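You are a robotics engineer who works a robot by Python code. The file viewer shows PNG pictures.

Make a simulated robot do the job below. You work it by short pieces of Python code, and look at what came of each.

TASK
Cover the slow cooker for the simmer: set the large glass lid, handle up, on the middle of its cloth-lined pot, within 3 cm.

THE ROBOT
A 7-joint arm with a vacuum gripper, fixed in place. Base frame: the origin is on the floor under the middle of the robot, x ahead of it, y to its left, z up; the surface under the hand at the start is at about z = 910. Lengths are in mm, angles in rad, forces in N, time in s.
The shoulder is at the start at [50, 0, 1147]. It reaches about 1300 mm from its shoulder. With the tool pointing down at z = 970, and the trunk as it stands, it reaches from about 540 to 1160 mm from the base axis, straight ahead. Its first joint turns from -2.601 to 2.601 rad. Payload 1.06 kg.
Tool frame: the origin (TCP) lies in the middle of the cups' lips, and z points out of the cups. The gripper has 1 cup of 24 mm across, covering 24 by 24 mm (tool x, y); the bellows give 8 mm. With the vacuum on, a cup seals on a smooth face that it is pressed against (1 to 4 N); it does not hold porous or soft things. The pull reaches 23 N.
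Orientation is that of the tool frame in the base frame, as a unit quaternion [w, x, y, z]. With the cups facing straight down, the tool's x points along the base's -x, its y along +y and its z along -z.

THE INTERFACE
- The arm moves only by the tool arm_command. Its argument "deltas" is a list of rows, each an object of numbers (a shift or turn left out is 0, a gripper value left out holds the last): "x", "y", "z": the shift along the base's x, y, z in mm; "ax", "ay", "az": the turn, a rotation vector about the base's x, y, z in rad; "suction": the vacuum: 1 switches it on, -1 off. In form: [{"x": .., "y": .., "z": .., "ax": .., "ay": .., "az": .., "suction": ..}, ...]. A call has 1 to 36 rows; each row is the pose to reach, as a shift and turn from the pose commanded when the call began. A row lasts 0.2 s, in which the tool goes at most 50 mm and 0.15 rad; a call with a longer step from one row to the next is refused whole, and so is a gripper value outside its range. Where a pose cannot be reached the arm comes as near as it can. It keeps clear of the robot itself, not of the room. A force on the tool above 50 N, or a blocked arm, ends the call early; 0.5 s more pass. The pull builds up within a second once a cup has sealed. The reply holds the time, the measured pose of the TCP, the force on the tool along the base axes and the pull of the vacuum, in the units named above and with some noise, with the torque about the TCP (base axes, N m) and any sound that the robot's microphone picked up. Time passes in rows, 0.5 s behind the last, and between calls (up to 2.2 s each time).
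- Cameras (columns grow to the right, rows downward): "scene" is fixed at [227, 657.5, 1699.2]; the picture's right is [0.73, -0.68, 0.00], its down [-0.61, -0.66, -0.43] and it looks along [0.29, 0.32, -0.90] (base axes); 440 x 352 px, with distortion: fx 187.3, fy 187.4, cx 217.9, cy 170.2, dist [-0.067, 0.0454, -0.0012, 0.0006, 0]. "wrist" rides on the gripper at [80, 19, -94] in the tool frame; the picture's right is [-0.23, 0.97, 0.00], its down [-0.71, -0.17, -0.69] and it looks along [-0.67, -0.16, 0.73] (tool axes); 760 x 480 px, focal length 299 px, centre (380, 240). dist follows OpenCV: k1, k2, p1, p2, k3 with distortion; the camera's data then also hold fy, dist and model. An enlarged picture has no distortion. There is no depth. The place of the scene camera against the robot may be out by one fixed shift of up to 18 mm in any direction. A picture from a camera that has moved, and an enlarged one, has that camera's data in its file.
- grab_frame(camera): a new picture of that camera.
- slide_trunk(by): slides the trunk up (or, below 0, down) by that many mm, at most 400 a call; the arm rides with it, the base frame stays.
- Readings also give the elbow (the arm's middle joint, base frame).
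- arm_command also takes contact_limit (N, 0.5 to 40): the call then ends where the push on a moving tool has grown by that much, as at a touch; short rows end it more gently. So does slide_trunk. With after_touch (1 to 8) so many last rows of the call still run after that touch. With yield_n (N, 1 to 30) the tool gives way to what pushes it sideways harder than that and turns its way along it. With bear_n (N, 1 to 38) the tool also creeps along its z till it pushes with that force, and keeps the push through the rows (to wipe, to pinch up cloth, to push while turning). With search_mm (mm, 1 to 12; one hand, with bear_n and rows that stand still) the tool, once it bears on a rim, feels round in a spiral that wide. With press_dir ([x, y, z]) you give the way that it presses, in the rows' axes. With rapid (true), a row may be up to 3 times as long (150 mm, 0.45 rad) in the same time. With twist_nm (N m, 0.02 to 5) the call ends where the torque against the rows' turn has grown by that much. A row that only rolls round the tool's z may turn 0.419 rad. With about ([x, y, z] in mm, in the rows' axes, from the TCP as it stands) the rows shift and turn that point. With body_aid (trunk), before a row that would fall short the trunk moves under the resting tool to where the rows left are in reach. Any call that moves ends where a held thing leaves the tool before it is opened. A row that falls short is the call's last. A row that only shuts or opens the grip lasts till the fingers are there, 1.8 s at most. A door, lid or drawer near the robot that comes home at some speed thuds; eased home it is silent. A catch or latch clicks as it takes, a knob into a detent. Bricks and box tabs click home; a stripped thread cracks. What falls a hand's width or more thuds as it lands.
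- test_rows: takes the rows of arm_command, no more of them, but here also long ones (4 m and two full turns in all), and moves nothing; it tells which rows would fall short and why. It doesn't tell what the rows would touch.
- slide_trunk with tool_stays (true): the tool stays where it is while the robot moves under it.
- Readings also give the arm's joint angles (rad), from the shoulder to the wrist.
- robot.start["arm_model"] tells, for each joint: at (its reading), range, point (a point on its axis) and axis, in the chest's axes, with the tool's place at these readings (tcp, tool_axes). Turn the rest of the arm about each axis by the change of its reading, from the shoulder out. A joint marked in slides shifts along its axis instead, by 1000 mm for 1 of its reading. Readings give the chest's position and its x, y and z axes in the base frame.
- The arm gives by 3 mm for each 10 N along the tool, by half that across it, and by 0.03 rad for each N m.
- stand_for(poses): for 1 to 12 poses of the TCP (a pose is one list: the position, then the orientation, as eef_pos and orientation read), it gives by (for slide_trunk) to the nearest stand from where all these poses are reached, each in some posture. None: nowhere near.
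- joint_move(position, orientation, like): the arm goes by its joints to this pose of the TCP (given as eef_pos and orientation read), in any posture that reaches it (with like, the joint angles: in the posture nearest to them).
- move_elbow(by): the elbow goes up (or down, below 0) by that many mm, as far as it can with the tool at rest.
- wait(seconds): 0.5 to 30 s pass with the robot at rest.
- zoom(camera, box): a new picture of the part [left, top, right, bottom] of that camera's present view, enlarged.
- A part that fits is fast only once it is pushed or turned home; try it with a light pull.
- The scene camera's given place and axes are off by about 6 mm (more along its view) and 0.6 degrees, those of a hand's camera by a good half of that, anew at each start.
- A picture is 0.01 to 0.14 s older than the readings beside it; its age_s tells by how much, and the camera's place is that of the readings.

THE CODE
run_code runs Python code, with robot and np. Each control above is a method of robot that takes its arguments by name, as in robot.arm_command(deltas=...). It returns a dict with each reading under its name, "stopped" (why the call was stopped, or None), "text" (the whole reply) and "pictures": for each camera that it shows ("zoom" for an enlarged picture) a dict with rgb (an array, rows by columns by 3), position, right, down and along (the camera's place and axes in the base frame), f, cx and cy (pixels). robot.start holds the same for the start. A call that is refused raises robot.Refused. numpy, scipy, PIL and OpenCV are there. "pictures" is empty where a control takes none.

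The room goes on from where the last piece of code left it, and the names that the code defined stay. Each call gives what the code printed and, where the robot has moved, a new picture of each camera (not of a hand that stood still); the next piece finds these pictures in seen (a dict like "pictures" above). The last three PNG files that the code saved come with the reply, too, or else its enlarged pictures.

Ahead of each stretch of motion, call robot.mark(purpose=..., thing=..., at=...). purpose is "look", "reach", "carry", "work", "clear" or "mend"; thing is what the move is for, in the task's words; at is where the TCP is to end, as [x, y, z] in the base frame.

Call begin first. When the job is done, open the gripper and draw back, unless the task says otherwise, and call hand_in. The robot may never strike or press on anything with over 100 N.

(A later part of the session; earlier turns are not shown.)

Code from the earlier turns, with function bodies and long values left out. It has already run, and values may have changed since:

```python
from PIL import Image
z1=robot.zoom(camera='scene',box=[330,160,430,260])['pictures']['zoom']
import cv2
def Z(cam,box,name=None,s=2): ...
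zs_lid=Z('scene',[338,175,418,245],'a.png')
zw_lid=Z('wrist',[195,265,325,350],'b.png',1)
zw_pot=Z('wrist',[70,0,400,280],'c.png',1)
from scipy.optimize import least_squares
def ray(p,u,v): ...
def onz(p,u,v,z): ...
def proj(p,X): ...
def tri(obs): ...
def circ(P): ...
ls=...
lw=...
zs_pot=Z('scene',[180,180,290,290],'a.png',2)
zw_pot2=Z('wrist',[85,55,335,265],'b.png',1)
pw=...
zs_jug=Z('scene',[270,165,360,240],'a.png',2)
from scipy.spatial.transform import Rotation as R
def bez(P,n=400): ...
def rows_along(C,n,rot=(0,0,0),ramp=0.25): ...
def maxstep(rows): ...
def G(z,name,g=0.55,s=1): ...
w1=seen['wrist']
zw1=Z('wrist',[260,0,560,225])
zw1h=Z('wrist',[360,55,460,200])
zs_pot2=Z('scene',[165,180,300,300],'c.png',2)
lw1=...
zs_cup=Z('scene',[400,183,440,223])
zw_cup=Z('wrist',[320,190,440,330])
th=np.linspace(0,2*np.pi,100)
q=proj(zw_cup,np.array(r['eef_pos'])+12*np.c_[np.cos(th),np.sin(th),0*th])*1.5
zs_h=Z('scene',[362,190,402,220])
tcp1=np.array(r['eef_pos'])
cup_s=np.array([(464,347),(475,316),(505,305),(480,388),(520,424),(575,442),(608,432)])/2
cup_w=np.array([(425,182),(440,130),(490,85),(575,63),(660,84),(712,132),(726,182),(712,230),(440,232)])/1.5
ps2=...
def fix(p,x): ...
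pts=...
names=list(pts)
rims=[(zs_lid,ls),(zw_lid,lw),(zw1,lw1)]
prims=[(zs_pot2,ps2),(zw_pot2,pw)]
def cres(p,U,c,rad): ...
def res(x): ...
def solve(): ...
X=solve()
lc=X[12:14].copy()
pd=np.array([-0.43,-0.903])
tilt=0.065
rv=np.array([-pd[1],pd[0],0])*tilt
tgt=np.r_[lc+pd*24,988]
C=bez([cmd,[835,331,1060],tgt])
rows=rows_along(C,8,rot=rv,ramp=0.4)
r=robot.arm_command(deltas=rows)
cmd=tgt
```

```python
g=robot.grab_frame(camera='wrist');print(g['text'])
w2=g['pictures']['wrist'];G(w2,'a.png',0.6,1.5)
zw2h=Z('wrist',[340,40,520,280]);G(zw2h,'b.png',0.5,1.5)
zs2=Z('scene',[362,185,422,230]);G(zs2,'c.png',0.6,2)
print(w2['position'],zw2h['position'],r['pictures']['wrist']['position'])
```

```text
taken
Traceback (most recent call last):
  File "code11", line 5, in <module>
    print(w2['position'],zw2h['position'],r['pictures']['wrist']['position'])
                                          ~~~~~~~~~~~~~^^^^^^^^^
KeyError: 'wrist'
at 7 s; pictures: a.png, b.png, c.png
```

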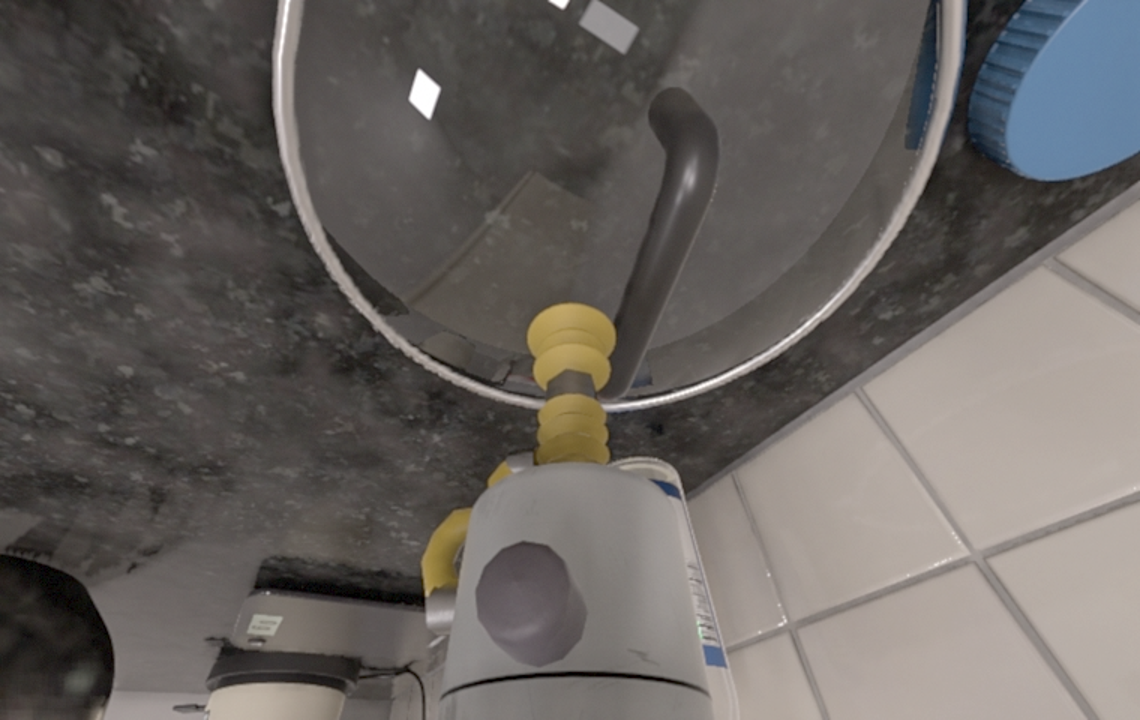

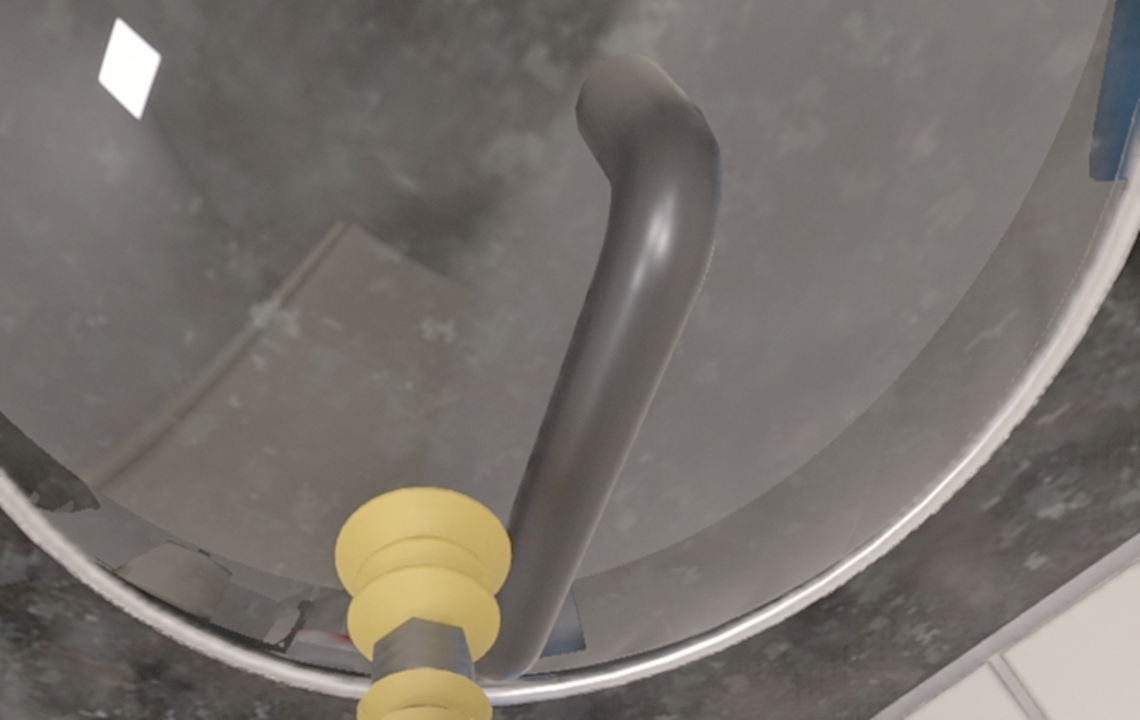

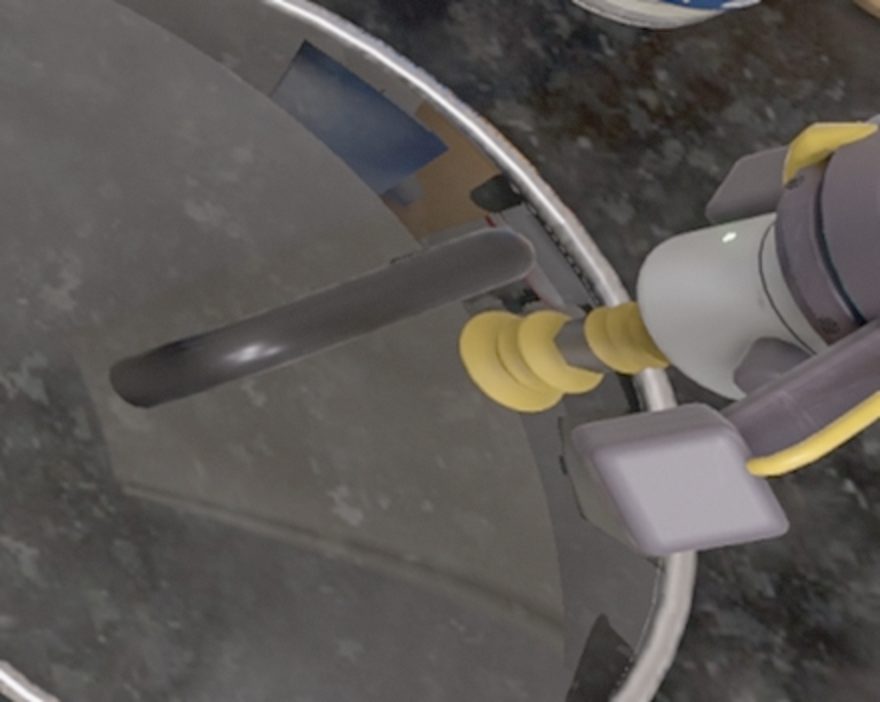

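```python
print(w2['position'],zw2h['position'],seen['wrist']['position'])
lw2=np.array([(290,0),(284,90),(294,175),(322,245),(370,315),(440,370),(520,396),(640,405),(720,381),(800,333),(870,260),(920,180),(946,90),(951,0)])/1.5
rims.append((w2,lw2))
pts['foot'].append((zw2h,625/1.5,102/1.5))
X=solve()
# bar as a horizontal cylinder from its silhouette edges
edges=[(zw1h,np.array([(590,240),(555,370),(520,490),(682,240),(640,380),(590,540)])/1.5),
 (zw2h,np.array([(590,290),(555,390),(520,495),(695,305),(640,430),(585,555)])/1.5),
 (zs_h,np.array([(440,333),(540,298),(470,402),(650,343)])/2)]
def rb(y):
    d=np.array([np.cos(y[0]),np.sin(y[0]),0]);n=np.array([d[1],-d[0],0]);c=np.r_[X[12:14],y[2]]+n*y[1];o=[]
    for p,U in edges:
        q=fix(p,X)
        for u in U:
            m=np.cross(ray(q,*u),d);m/=np.linalg.norm(m);o.append(abs((c-q['position'])@m)-y[3])
    return o
s=least_squares(rb,[-0.44,0,968,7]);print(s.x,s.fun)
q=w2;M=np.stack([q['right'],q['down'],q['along']],1)
print(proj(fix(zs2,X),r['eef_pos'])*2)
```

```text
[ 761.2  344.6 1083.2] [ 761.2  344.6 1083.2] [ 761.2  344.6 1083.2]
cost 57.2058747361853 164
scene [-2.183 -8.116  4.847 -0.002 -0.013  0.004]
wrist [ 0.376 -0.162 -1.265  0.     0.007 -0.002]
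lid [849.715 354.098 912.188 121.795] [1.156 0.528 1.305 0.231]
pot [ 304.724  686.168 1110.072  132.977    1.311   -2.424] [1.583 1.467 2.55  0.728 0.511 0.501]
cap [835.517 525.515 925.592] [1.588 0.865 1.811]
screw [ 418.369  793.04  1098.389] [2.338 1.257 3.323]
cinn [264.473 987.064 957.813] [1.87  1.701 5.914]
jug [ 593.684  573.565 1127.137] [2.844 1.824 2.884]
hfar [887.034 335.735 967.47 ] [2.058 1.152 2.266]
foot [807.718 373.734 938.973] [1.58  0.834 2.692]
[ -0.439   0.683 974.979   6.534] [ 0.697  0.53   0.795 -0.581 -0.195 -0.013 -0.074 -0.122 -0.44   0.263
  0.287  0.317  0.031 -0.072 -1.138 -0.283]
[[515.922 364.373]]
at 7 s; pictures: none, as the robot has not moved
```

```python
p0=robot.start['pictures']['wrist'];M0=np.stack([p0['right'],p0['down'],p0['along']],1);off=M0.T@(np.array(robot.start['eef_pos'])-p0['position'])
def tcp_of(p): return p['position']+np.stack([p['right'],p['down'],p['along']],1)@off
now=tcp_of(w2);print(now,tcp_of(zw1))
lc=np.array([850.2,353.5]);gp=lc+pd*19
zs=[984,979,974,969,964,959,955,951,948,946,944,942,940,938,936,934,932,930]
rows=[]
for z in zs:
    f=min(1,(988-z)/(988-946));xy=(gp-now[:2])*f
    row=dict(x=float(xy[0]),y=float(xy[1]),z=float(z-988))
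    if z<=951: row['suction']=1
    rows.append(row)
robot.mark(purpose='reach',thing='large glass lid',at=[float(gp[0]),float(gp[1]),939])
r=robot.arm_command(deltas=rows,contact_limit=3);print(r['text'])
```

```text
[842.157 330.696 988.723] [ 814.944  333.15  1109.882]
time: 10.7
eef_pos: [841.4, 337.2, 942.2]
orientation: [0.013, 0.0, 0.999, 0.03]
wrist_force: [0.0, -0.2, -0.1]
wrist_torque: [0.03, 0.02, 0.01]
pull: 22.9
joint angles: [-0.393, 1.557, 0.185, 0.185, 0.045, -1.508, 0.389]
elbow: [744.5, 288.7, 1134.0]
joints allow a turn about the tool's z of: [2.618, -3.316]
trunk travel left (down, up): [-642.0, 68.0]
chest position: [0.0, -0.1, 1147.0]
chest axes: [[1.0, 0.0, -0.0001], [0.0, 1.0, -0.0001], [0.0001, 0.0001, 1.0]]
stopped in row 14: the force on the tool changed by as much as was asked; the commanded pose now lies on the row's line, as far along as the tool got
at 11 s; pictures: scene, wrist
```

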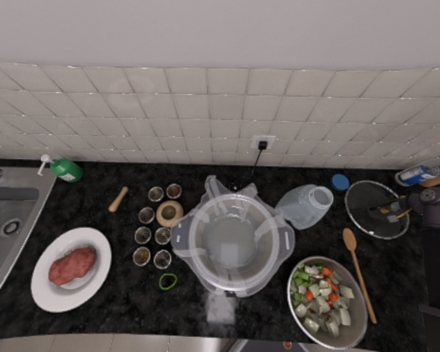

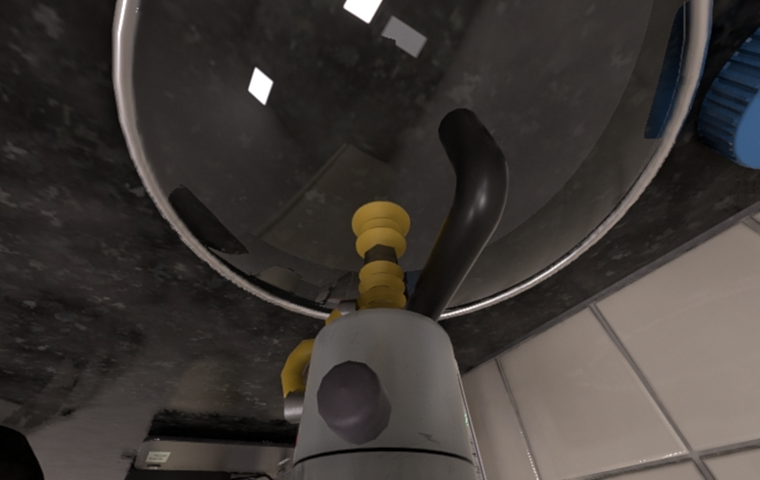

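```python
w3=seen['wrist'];g_tcp=tcp_of(w3);print(g_tcp)
robot.mark(purpose='carry',thing='large glass lid',at=[841,337,990])
rows=[dict(z=float(z)) for z in (1,3,6,10,16,24,33,41,46,48)]
r=robot.arm_command(deltas=rows);print(r['text'])
```

```text
[841.292 335.71  940.246]
time: 12.9
eef_pos: [842.2, 335.4, 989.7]
orientation: [0.013, 0.0, 1.0, 0.027]
wrist_force: [-0.7, 0.9, -6.1]
wrist_torque: [-0.13, 0.02, -0.03]
pull: 22.5
joint angles: [-0.391, 1.614, 0.187, 0.187, 0.042, -1.569, 0.391]
elbow: [743.0, 285.6, 1175.1]
joints allow a turn about the tool's z of: [2.618, -3.316]
trunk travel left (down, up): [-642.0, 68.0]
chest position: [0.4, 0.1, 1147.1]
chest axes: [[1.0, 0.0, -0.0005], [0.0, 1.0, -0.0002], [0.0005, 0.0002, 1.0]]
at 13 s; pictures: scene, wrist
```

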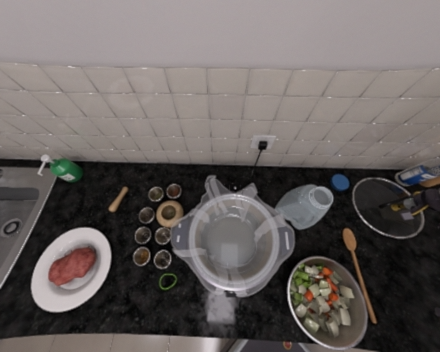

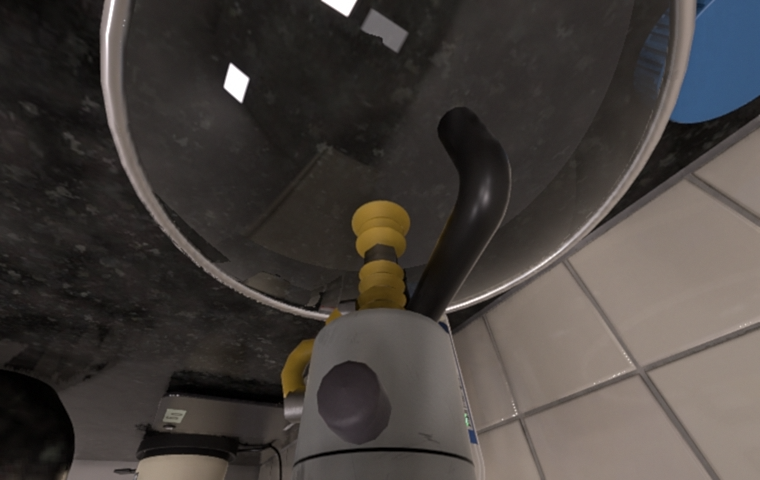

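```python
w4=robot.grab_frame(camera='wrist')['pictures']['wrist'];G(w4,'a.png',0.8,1.5)
zs4=Z('scene',[345,172,430,245]);G(zs4,'b.png',0.8,2)
print(tcp_of(w4))
```

```text
[842.92  336.329 988.038]
at 13 s; pictures: a.png, b.png
```

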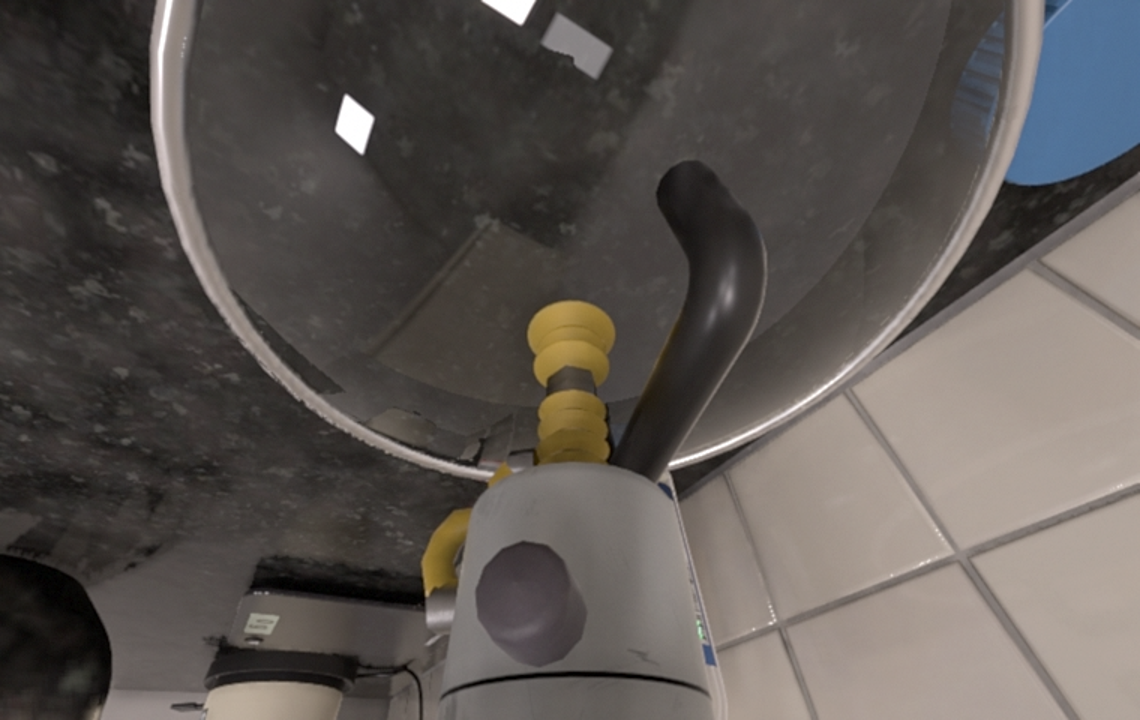

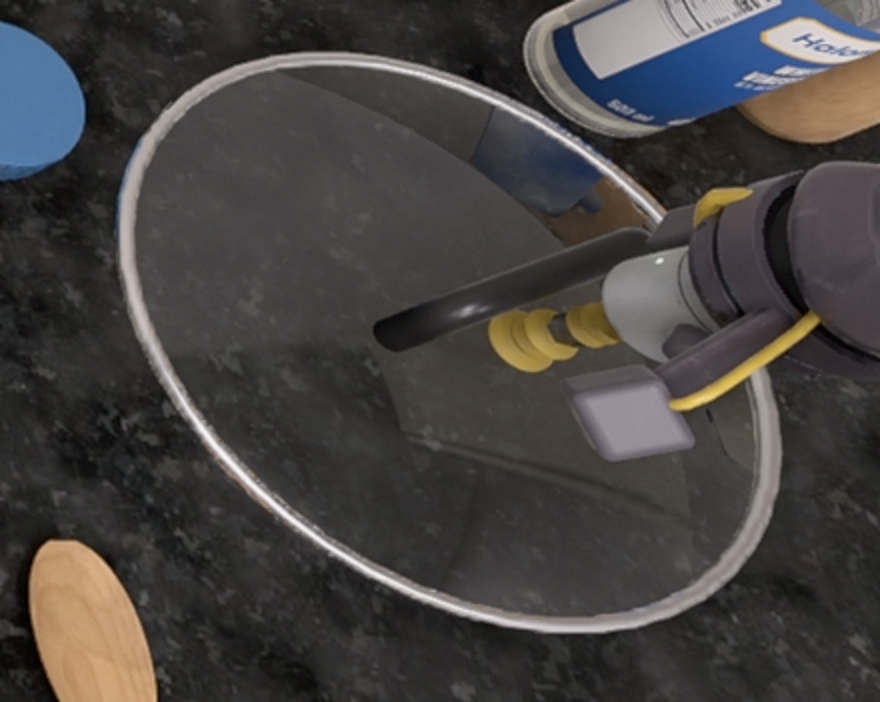

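```python
lw4=np.array([(178,0),(168,90),(177,190),(210,280),(270,365),(350,425),(440,464),(720,449),(800,407),(880,340),(950,255),(1005,150),(1026,50)])/1.5
ls4=np.array([(330,59),(230,77),(160,127),(127,210),(140,310),(195,420),(280,510),(400,587),(570,626),(690,597),(755,520),(769,440),(650,207),(560,137),(450,82)])/2
def fitlid(obs,c0,rad=121.8):
    def f(y):
        n=np.array([y[3],y[4],1]);n/=np.linalg.norm(n);o=[]
        for p,U in obs:
            q=fix(p,X)
            for u in U:
                d=ray(q,*u);P=q['position']+d*((y[:3]-q['position'])@n)/(d@n);o.append(np.linalg.norm(P-y[:3])-rad)
        return o
    s=least_squares(f,np.r_[c0,0,0]);return s.x,np.std(s.fun)
print(fitlid([(w4,lw4),(zs4,ls4)],[850,353,960]),fitlid([(w4,lw4)],[850,353,960]),fitlid([(zs4,ls4)],[850,353,960]))
L,_=fitlid([(w4,lw4),(zs4,ls4)],[850,353,960])
cur=np.array([842.3,336,988.8]);print(L[:3]-cur)
lev=np.array([L[4],-L[3],0]);rel=R.from_rotvec(lev).apply(L[:3]-cur);print(lev,rel)
pot=X[16:19];tgt=np.r_[pot[:2]-rel[:2],1190]
C=bez([cur,[838,325,1200],[760,330,1290],[480,540,1260],[tgt[0]+15,tgt[1]-12,1280],tgt])
rows=rows_along(C,36,rot=lev,ramp=0.25);print(tgt,maxstep(rows),robot.test_rows(deltas=rows)['text'])
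for rw in rows[::2]:
    c=cur+[rw['x'],rw['y'],rw['z']]+rel;print(c.round(),'jug dist',np.linalg.norm(c[:2]-[594,573]).round(),'wall',((1467-c[0]-c[1])/2**.5).round())
```

```text
(array([851.266, 350.238, 957.942,   0.017,   0.034]), np.float64(0.7803789571569222)) (array([851.193, 352.307, 957.996,   0.017,   0.048]), np.float64(0.7077472039646615)) (array([848.6  , 351.154, 961.157,   0.023,   0.039]), np.float64(0.33696841733776356))
[  8.966  14.238 -30.858]
[ 0.034 -0.017  0.   ] [  9.472  15.29  -30.196]
[ 295.252  670.878 1190.   ] 30.64214013610132 every row is in reach
[852. 351. 959.] jug dist 340.0 wall 187.0
[852. 351. 967.] jug dist 340.0 wall 187.0
[850. 350. 992.] jug dist 340.0 wall 189.0
[ 844.  349. 1038.] jug dist 336.0 wall 194.0
[ 827.  352. 1094.] jug dist 321.0 wall 203.0
[ 794.  365. 1143.] jug dist 289.0 wall 217.0
[ 750.  388. 1179.] jug dist 242.0 wall 233.0
[ 701.  416. 1201.] jug dist 190.0 wall 247.0
[ 650.  448. 1216.] jug dist 137.0 wall 261.0
[ 599.  481. 1224.] jug dist 92.0 wall 274.0
[ 548.  515. 1228.] jug dist 74.0 wall 286.0
[ 498.  549. 1229.] jug dist 99.0 wall 297.0
[ 448.  584. 1227.] jug dist 147.0 wall 308.0
[ 398.  619. 1221.] jug dist 202.0 wall 318.0
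[ 351.  653. 1208.] jug dist 256.0 wall 328.0
[ 318.  676. 1187.] jug dist 294.0 wall 334.0
[ 306.  685. 1167.] jug dist 308.0 wall 336.0
[ 305.  686. 1160.] jug dist 311.0 wall 337.0
at 13 s; pictures: scene, wrist
```

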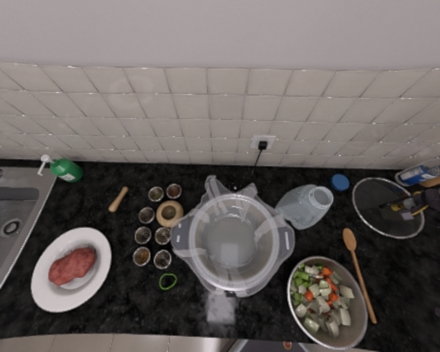

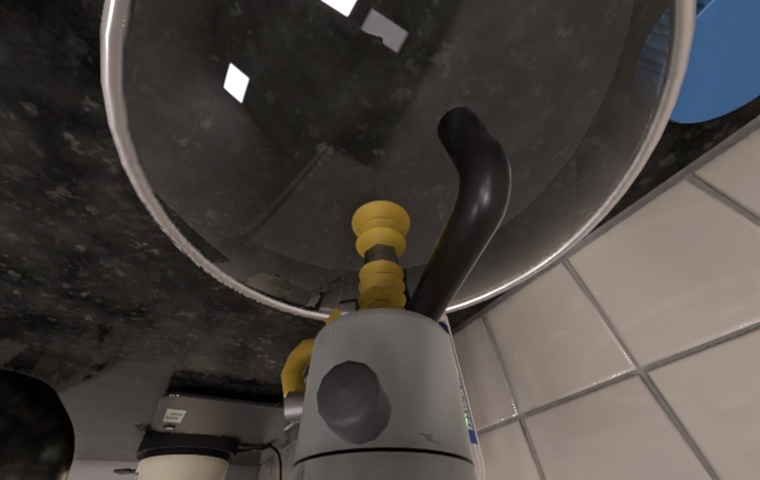

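```python
lev=np.array([0.04,-0.019,0]);rows=rows_along(C,36,rot=lev,ramp=0.25)
robot.mark(purpose='carry',thing='large glass lid',at=[float(tgt[0]),float(tgt[1]),1190])
r=robot.arm_command(deltas=rows);print(r['text'])
w5=robot.grab_frame(camera='wrist')['pictures']['wrist'];G(w5,'a.png',1,1.5)
zs5=Z('scene',[165,180,300,300],'b.png',2);print(tcp_of(w5))
```

```text
time: 21.0
eef_pos: [295.0, 671.8, 1192.6]
orientation: [0.024, -0.002, 0.999, 0.049]
wrist_force: [0.7, 0.1, -6.2]
wrist_torque: [-0.08, 0.06, -0.02]
pull: 22.8
joint angles: [-1.223, 1.902, 0.127, 0.127, -0.01, -1.794, 1.216]
elbow: [253.5, 561.1, 1353.7]
joints allow a turn about the tool's z of: [1.745, -4.189]
trunk travel left (down, up): [-642.0, 68.0]
chest position: [0.1, 0.2, 1147.1]
chest axes: [[1.0, 0.0, -0.0002], [0.0, 1.0, -0.0004], [0.0002, 0.0004, 1.0]]
[ 294.356  670.441 1191.915]
at 21 s; pictures: scene, wrist, a.png, b.png
```

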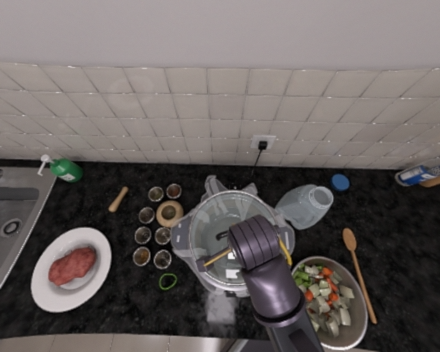

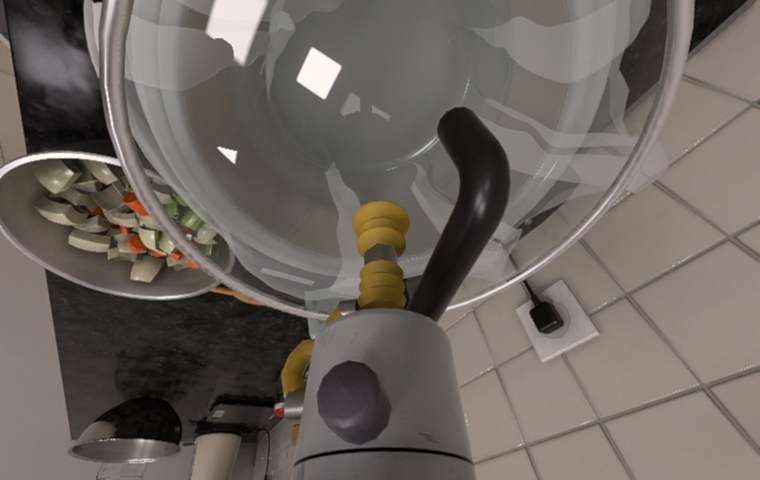

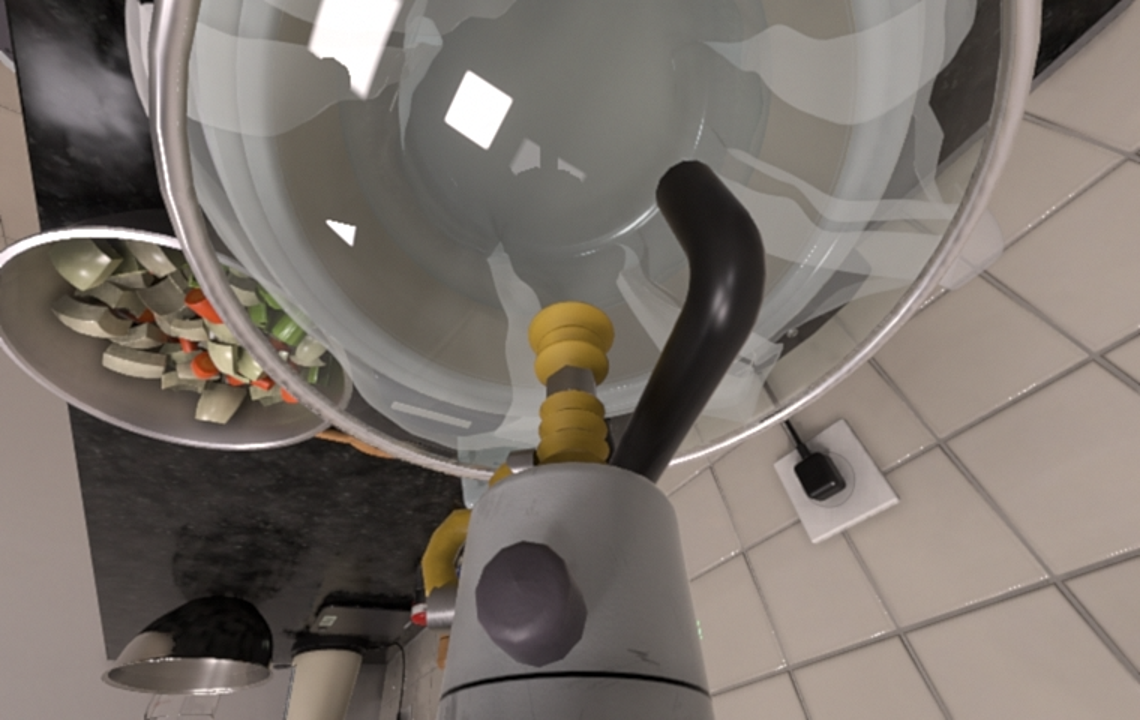

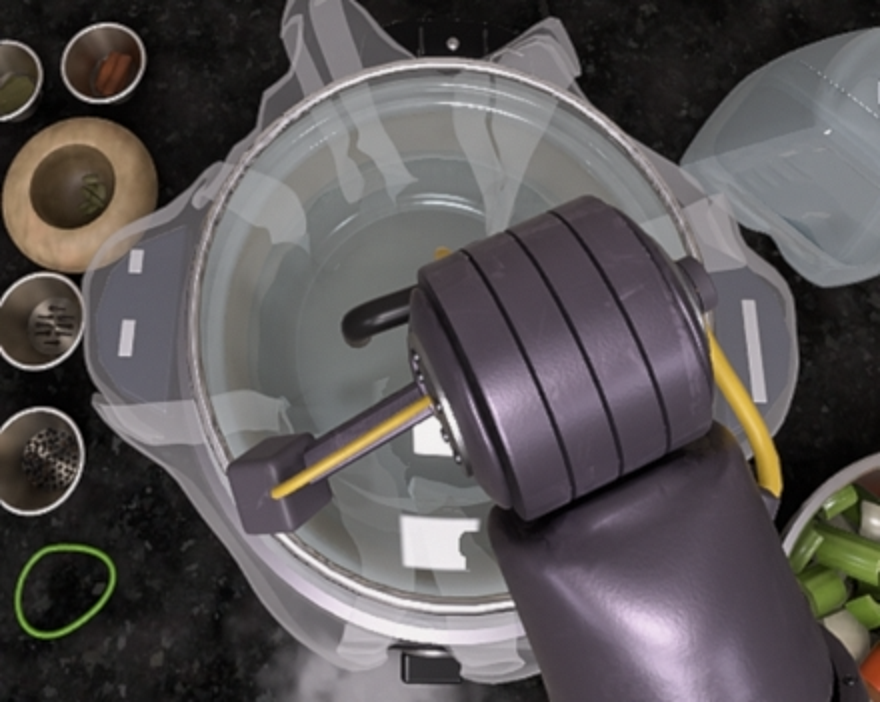

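```python
ls5=np.array([(445,63),(350,82),(270,135),(215,220),(193,320),(203,410),(310,560),(380,596),(450,606),(550,87),(630,145),(685,225)])/2
print(fitlid([(w5,lw4),(zs5,ls5)],[305,686,1160]),fitlid([(w5,lw4)],[305,686,1160]),fitlid([(zs5,ls5)],[305,686,1160]))
pts['screw'].append((w5,792/1.5,332/1.5))
pts['tag']=[(zs_pot2,754/2,351/2),(zw_pot2,352,451),(w5,432/1.5,415/1.5)]
pts['tagA']=[(zs_pot2,136/2,261/2),(zw_pot,471.5,131.5)]
for k in('screw','tag','tagA'):print(k,tri([(fix(p,X),u,v) for p,u,v in pts[k]]))
inner_w=np.array([(262,100),(275,180),(310,260),(370,325),(450,372),(630,387),(800,245),(845,160),(856,100)])/1.5
inner_s=np.array([(447,108),(300,165),(240,255),(224,340),(250,460),(330,548),(440,579),(570,535),(645,440),(668,340),(630,215),(560,140)])/2
for z in(1090,1100,1105,1110):print(z,circ([onz(fix(w5,X),*q,z) for q in inner_w]),circ([onz(fix(zs_pot2,X),*q,z) for q in inner_s]))
im=cv2.resize(w5['rgb'],None,fx=1.5,fy=1.5,interpolation=cv2.INTER_CUBIC)
for rad,col in((133,(255,0,0)),(122,(0,255,0))):
    for q in proj(fix(w5,X),pot+rad*np.c_[np.cos(th),np.sin(th),0*th])*1.5:
        if abs(q).max()<3000:cv2.circle(im,(int(q[0]),int(q[1])),2,col,-1)
Image.fromarray(im).save('a.png')
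```

```text
(array([ 301.333,  686.465, 1162.439,   -0.018,   -0.002]), np.float64(1.113692985741909)) (array([ 303.164,  687.669, 1162.738,   -0.003,    0.006]), np.float64(0.7076628486036038)) (array([ 298.726,  687.686, 1167.142,   -0.089,    0.077]), np.float64(0.32849651600701746))
screw (array([ 418.943,  792.775, 1096.965]), [np.float64(0.5481347919489128), np.float64(0.5338324700892586), np.float64(0.5673430562499229)])
tag (array([ 412.464,  564.396, 1099.317]), [np.float64(1.2284281311242862), np.float64(0.5470078363031742), np.float64(0.8750499295101226)])
tagA (array([ 203.341,  821.57 , 1102.702]), [np.float64(1.665748539812097), np.float64(1.6657485398122789)])
1090 (array([312.1, 681.3]), np.float64(125.7), np.float64(2.38)) (array([303.7, 684.8]), np.float64(119.8), np.float64(2.06))
1100 (array([306.9, 681.3]), np.float64(119.3), np.float64(2.26)) (array([302.5, 684.5]), np.float64(117.8), np.float64(2.03))
1105 (array([304.3, 681.3]), np.float64(116.1), np.float64(2.2)) (array([302. , 684.3]), np.float64(116.8), np.float64(2.01))
1110 (array([301.7, 681.3]), np.float64(112.9), np.float64(2.14)) (array([301.4, 684.2]), np.float64(115.8), np.float64(2.0))
at 21 s; pictures: a.png
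```

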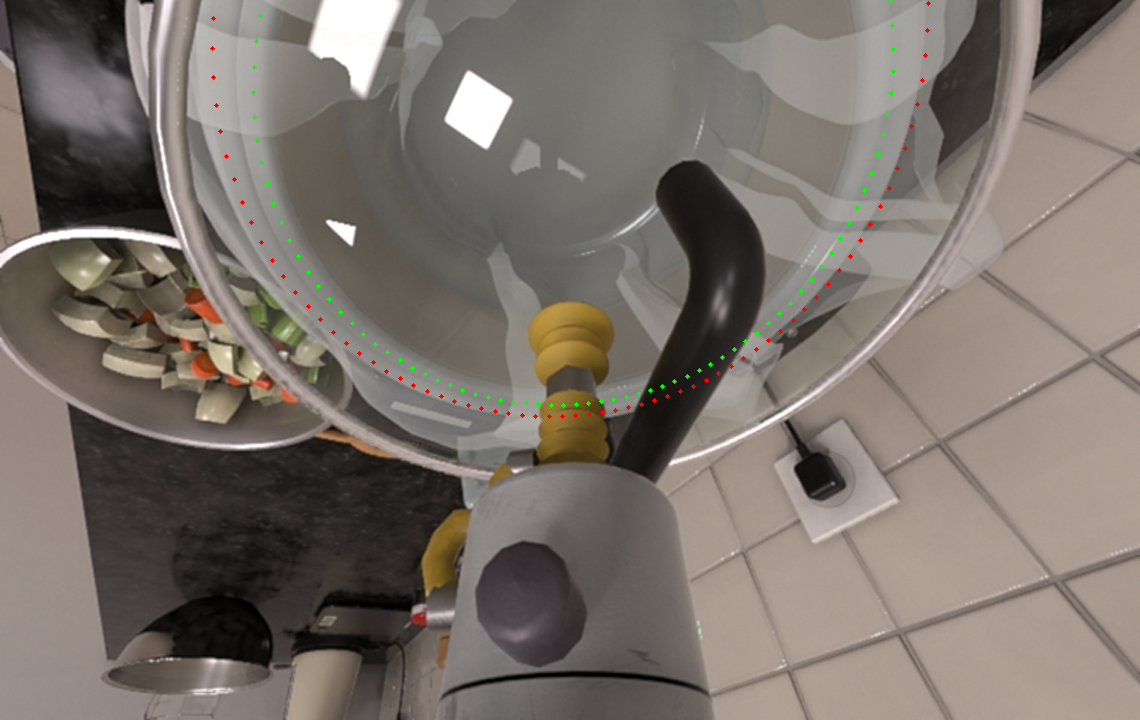

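```python
dz=[4,9,14,19,24,29,34,38,42,45,48,50,52,54,56,58,60,62,64,66,68]
rows=[dict(x=2*min(1,d/30),y=-3.5*min(1,d/30),z=-float(d)) for d in dz]
robot.mark(purpose='carry',thing='large glass lid',at=[297,667.5,1138])
r=robot.arm_command(deltas=rows,contact_limit=6);print(r['text'])
```

```text
time: 24.0
eef_pos: [297.9, 666.3, 1146.8]
orientation: [0.023, -0.001, 0.998, 0.05]
wrist_force: [-0.1, 0.6, -2.3]
wrist_torque: [0.0, 0.07, 0.0]
pull: 22.2
joint angles: [-1.218, 1.843, 0.119, 0.119, -0.009, -1.733, 1.213]
elbow: [256.1, 558.9, 1313.3]
joints allow a turn about the tool's z of: [1.745, -4.189]
trunk travel left (down, up): [-642.0, 68.0]
chest position: [0.0, 0.1, 1147.0]
chest axes: [[1.0, 0.0, -0.0001], [0.0, 1.0, -0.0003], [0.0001, 0.0003, 1.0]]
stopped in row 13: the force on the tool changed by as much as was asked; the commanded pose now lies on the row's line, as far along as the tool got
at 24 s; pictures: scene, wrist
```

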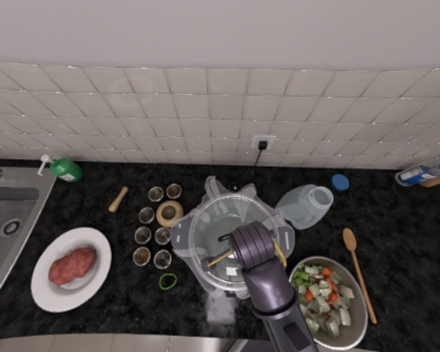

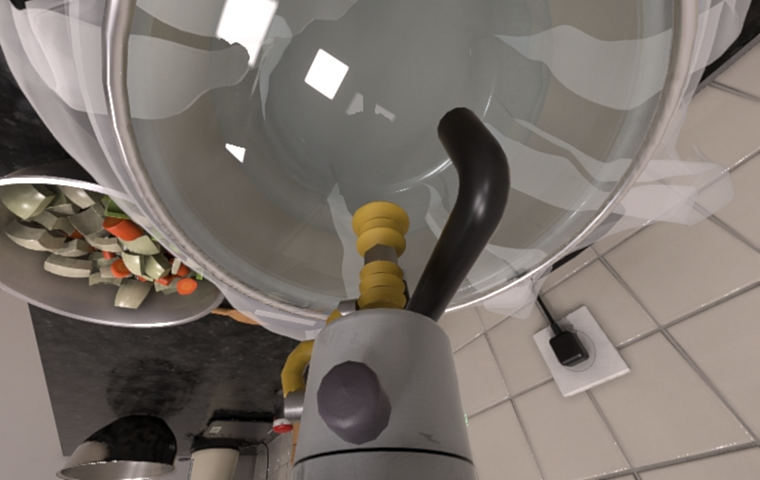

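```python
w6=robot.grab_frame(camera='wrist')['pictures']['wrist'];G(w6,'a.png',1,1.5)
zs6=Z('scene',[165,180,300,300],'b.png',2);print(tcp_of(w6))
```

```text
[ 297.211  666.32  1146.375]
at 24 s; pictures: a.png, b.png
```

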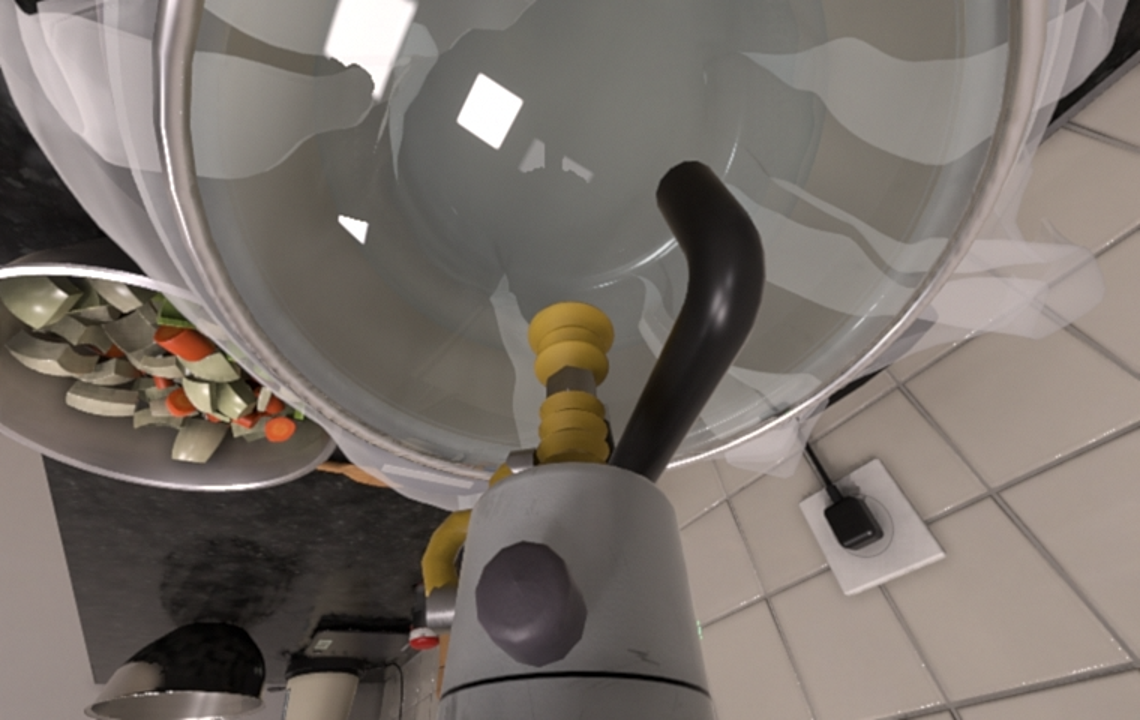

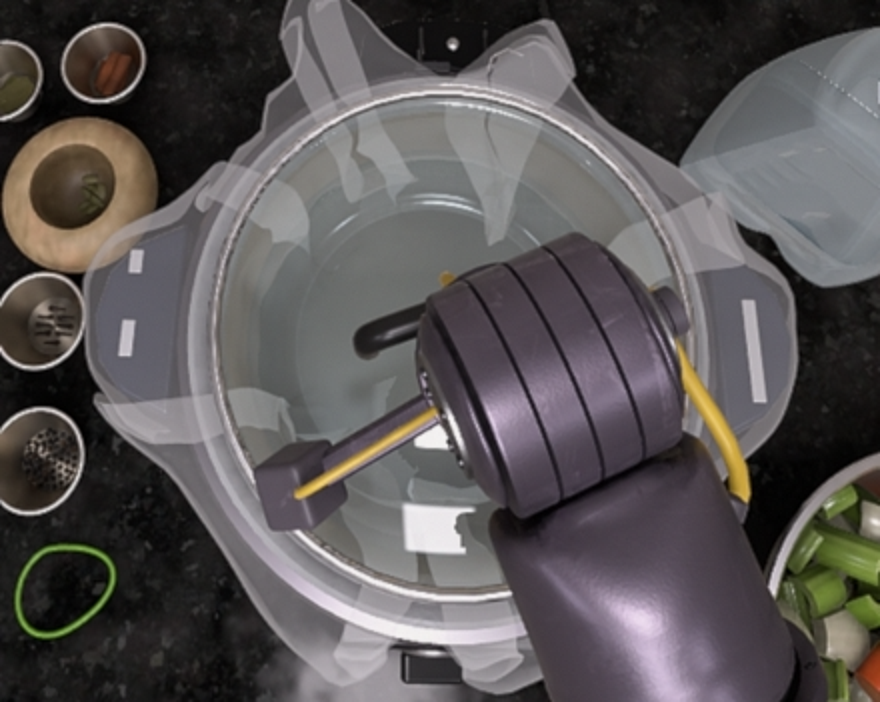

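```python
robot.mark(purpose='clear',thing='large glass lid',at=[297,666,1143])
r=robot.arm_command(deltas=[dict(z=-1.5),dict(z=-3),dict(z=-3,suction=-1)]);print(r['text'])
if r['pull']<2:
    cur=np.array(r['eef_pos']);tgt=np.array([400,520,1300.])
    C=bez([cur,cur+[-6,-14,90],cur+[0,-40,150],tgt]);rows=rows_along(C,13,rot=-(rv+lev),ramp=0.4)
    t=robot.test_rows(deltas=rows)['text'];print(maxstep(rows),t)
    if t.startswith('every'):
        robot.mark(purpose='clear',thing='large glass lid',at=tgt.tolist())
        r=robot.arm_command(deltas=rows);print(r['text'])
        zs7=Z('scene',[165,180,300,300],'b.png',2)
```

```text
time: 25.9
eef_pos: [297.0, 666.9, 1144.1]
orientation: [0.023, -0.001, 0.998, 0.05]
wrist_force: [0.1, 0.6, 2.6]
wrist_torque: [-0.01, 0.0, 0.02]
pull: 0.1
joint angles: [-1.218, 1.838, 0.117, 0.117, -0.009, -1.728, 1.213]
elbow: [256.1, 553.5, 1308.6]
joints allow a turn about the tool's z of: [1.745, -4.189]
trunk travel left (down, up): [-642.0, 68.0]
chest position: [-0.1, -0.1, 1147.1]
chest axes: [[1.0, 0.0, 0.0], [0.0, 1.0, -0.0001], [0.0, 0.0001, 1.0]]
34.85658099209999 would fall short: row 9, 10, 11, 12, 13 (row 9: joint 6 at its end (1 is at the shoulder); short by 23.0 mm and 0.017 rad; the last pose is in reach with the trunk moved by 50.0 mm; with body_aid the robot looks for a place from which the rows are in reach)
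at 26 s; pictures: scene, wrist
```

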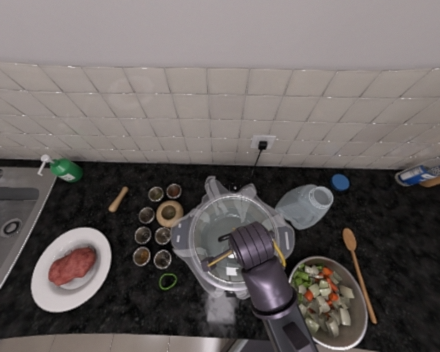

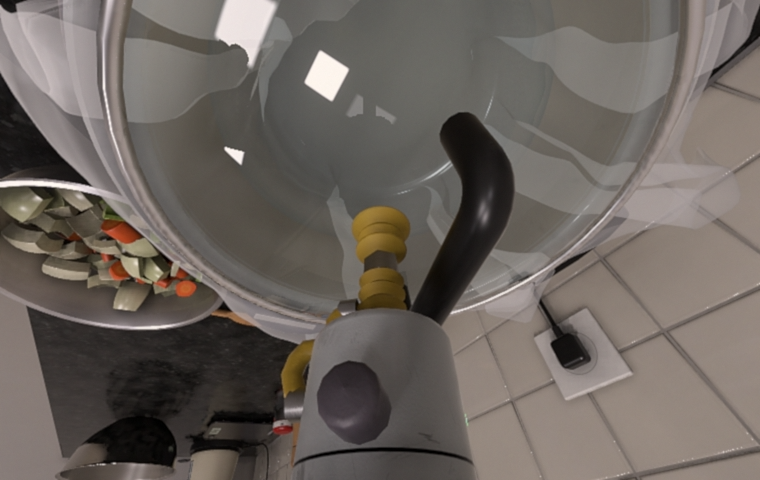

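```python
cur=np.array(r['eef_pos']);tgt=np.array([175,810,1300.])
C=bez([cur,cur+[-5,-12,70],cur+[-15,-15,140],tgt]);rows=rows_along(C,13,rot=-(rv+lev),ramp=0.4)
t=robot.test_rows(deltas=rows)['text'];print(maxstep(rows),t,[(round(q['x'],1),round(q['y'],1),round(q['z'])) for q in rows])
if t.startswith('every'):
    robot.mark(purpose='clear',thing='large glass lid',at=tgt.tolist())
    r=robot.arm_command(deltas=rows);print(r['text'])
    zs7=Z('scene',[165,180,300,300],'b.png',2)
    zw7=Z('wrist',[90,20,470,310],'a.png',1)
```

```text
36.597767914619055 every row is in reach [(-0.1, -0.2, 1), (-0.6, -1.4, 8), (-2.2, -3.7, 25), (-6.3, -4.9, 53), (-16.2, 1.3, 85), (-32.7, 19.0, 112), (-52.3, 44.0, 131), (-72.7, 72.0, 142), (-92.3, 99.7, 149), (-107.8, 122.2, 153), (-117.4, 136.3, 155), (-121.4, 142.2, 156), (-122.0, 143.1, 156)]
time: 29.0
eef_pos: [175.9, 811.8, 1301.4]
orientation: [-0.003, -0.001, 1.0, 0.001]
wrist_force: [0.2, 0.5, 0.0]
wrist_torque: [0.0, -0.01, -0.01]
pull: 0.1
joint angles: [-1.415, 1.97, 0.206, 0.206, 0.005, -1.972, 1.415]
elbow: [161.1, 720.5, 1453.6]
joints allow a turn about the tool's z of: [1.571, -1.047]
trunk travel left (down, up): [-642.0, 68.0]
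chest position: [-0.1, 0.1, 1147.1]
chest axes: [[1.0, 0.0, 0.0], [0.0, 1.0, -0.0003], [0.0, 0.0003, 1.0]]
at 29 s; pictures: scene, wrist, b.png, a.png
```

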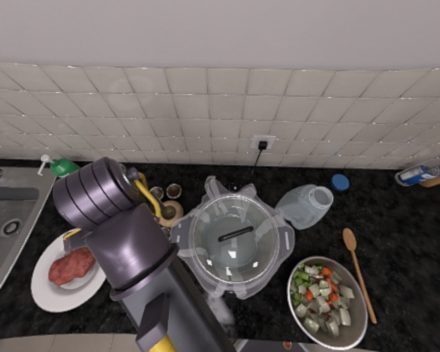

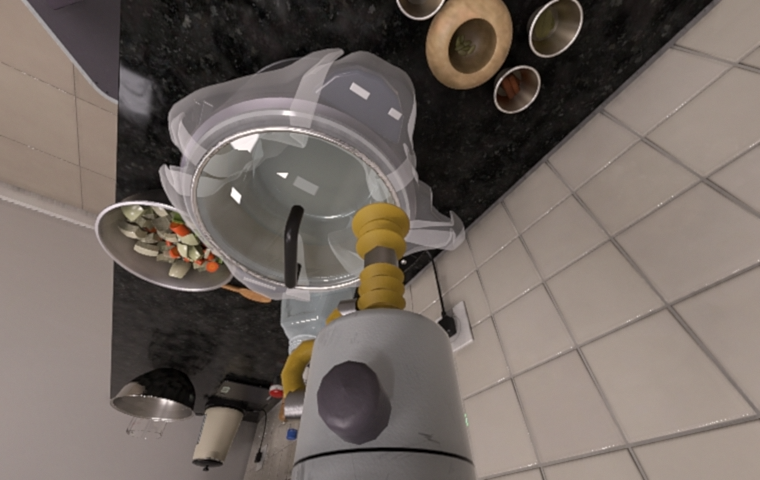

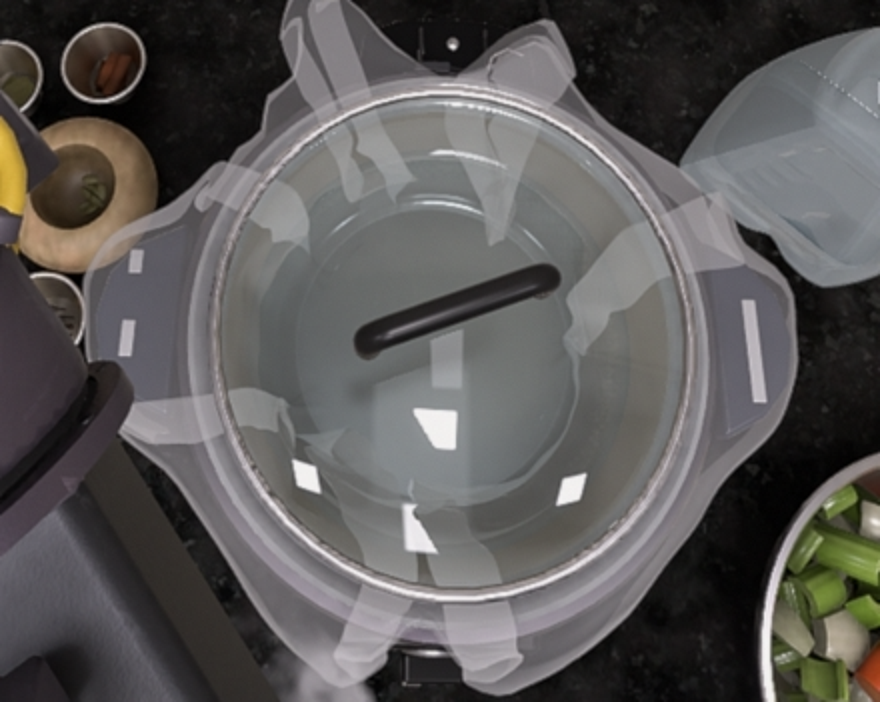

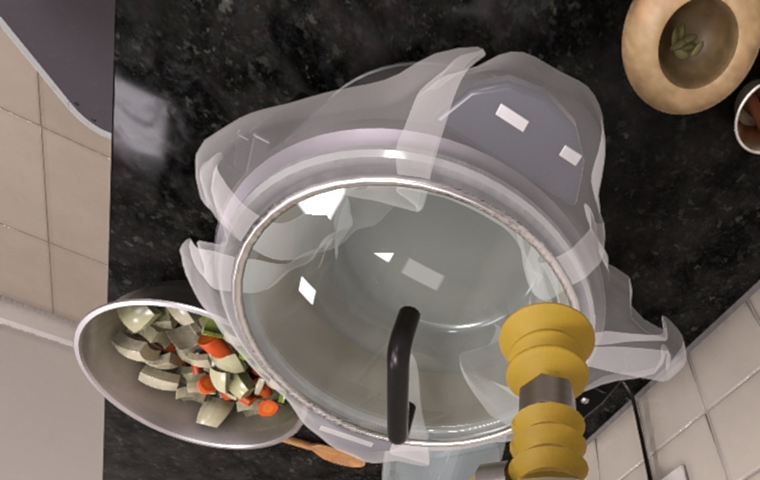

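```python
ls7=np.array([(450,91),(350,113),(275,170),(228,260),(216,340),(235,440),(300,533),(380,583),(450,595),(540,578),(620,525),(675,435),(692,340),(675,245),(625,165),(545,110)])/2
lw7=np.array([(380,180),(310,191),(260,222),(237,280),(252,345),(305,405),(370,434),(450,444),(500,436),(577,295),(540,240),(470,198)])
F,e=fitlid([(zs7,ls7),(zw7,lw7)],[305,684,1116]);print(F,e,'offset',np.linalg.norm(F[:2]-pot[:2]),'tilt deg',np.degrees(np.hypot(F[3],F[4])))
```

```text
[ 305.34   683.335 1118.465   -0.006    0.009] 1.5949268075068437 offset 2.8992570181282806 tilt deg 0.6139317160348147
at 29 s; pictures: none, as the robot has not moved
```

Request:
hand_in()

```text
Handed in.
```

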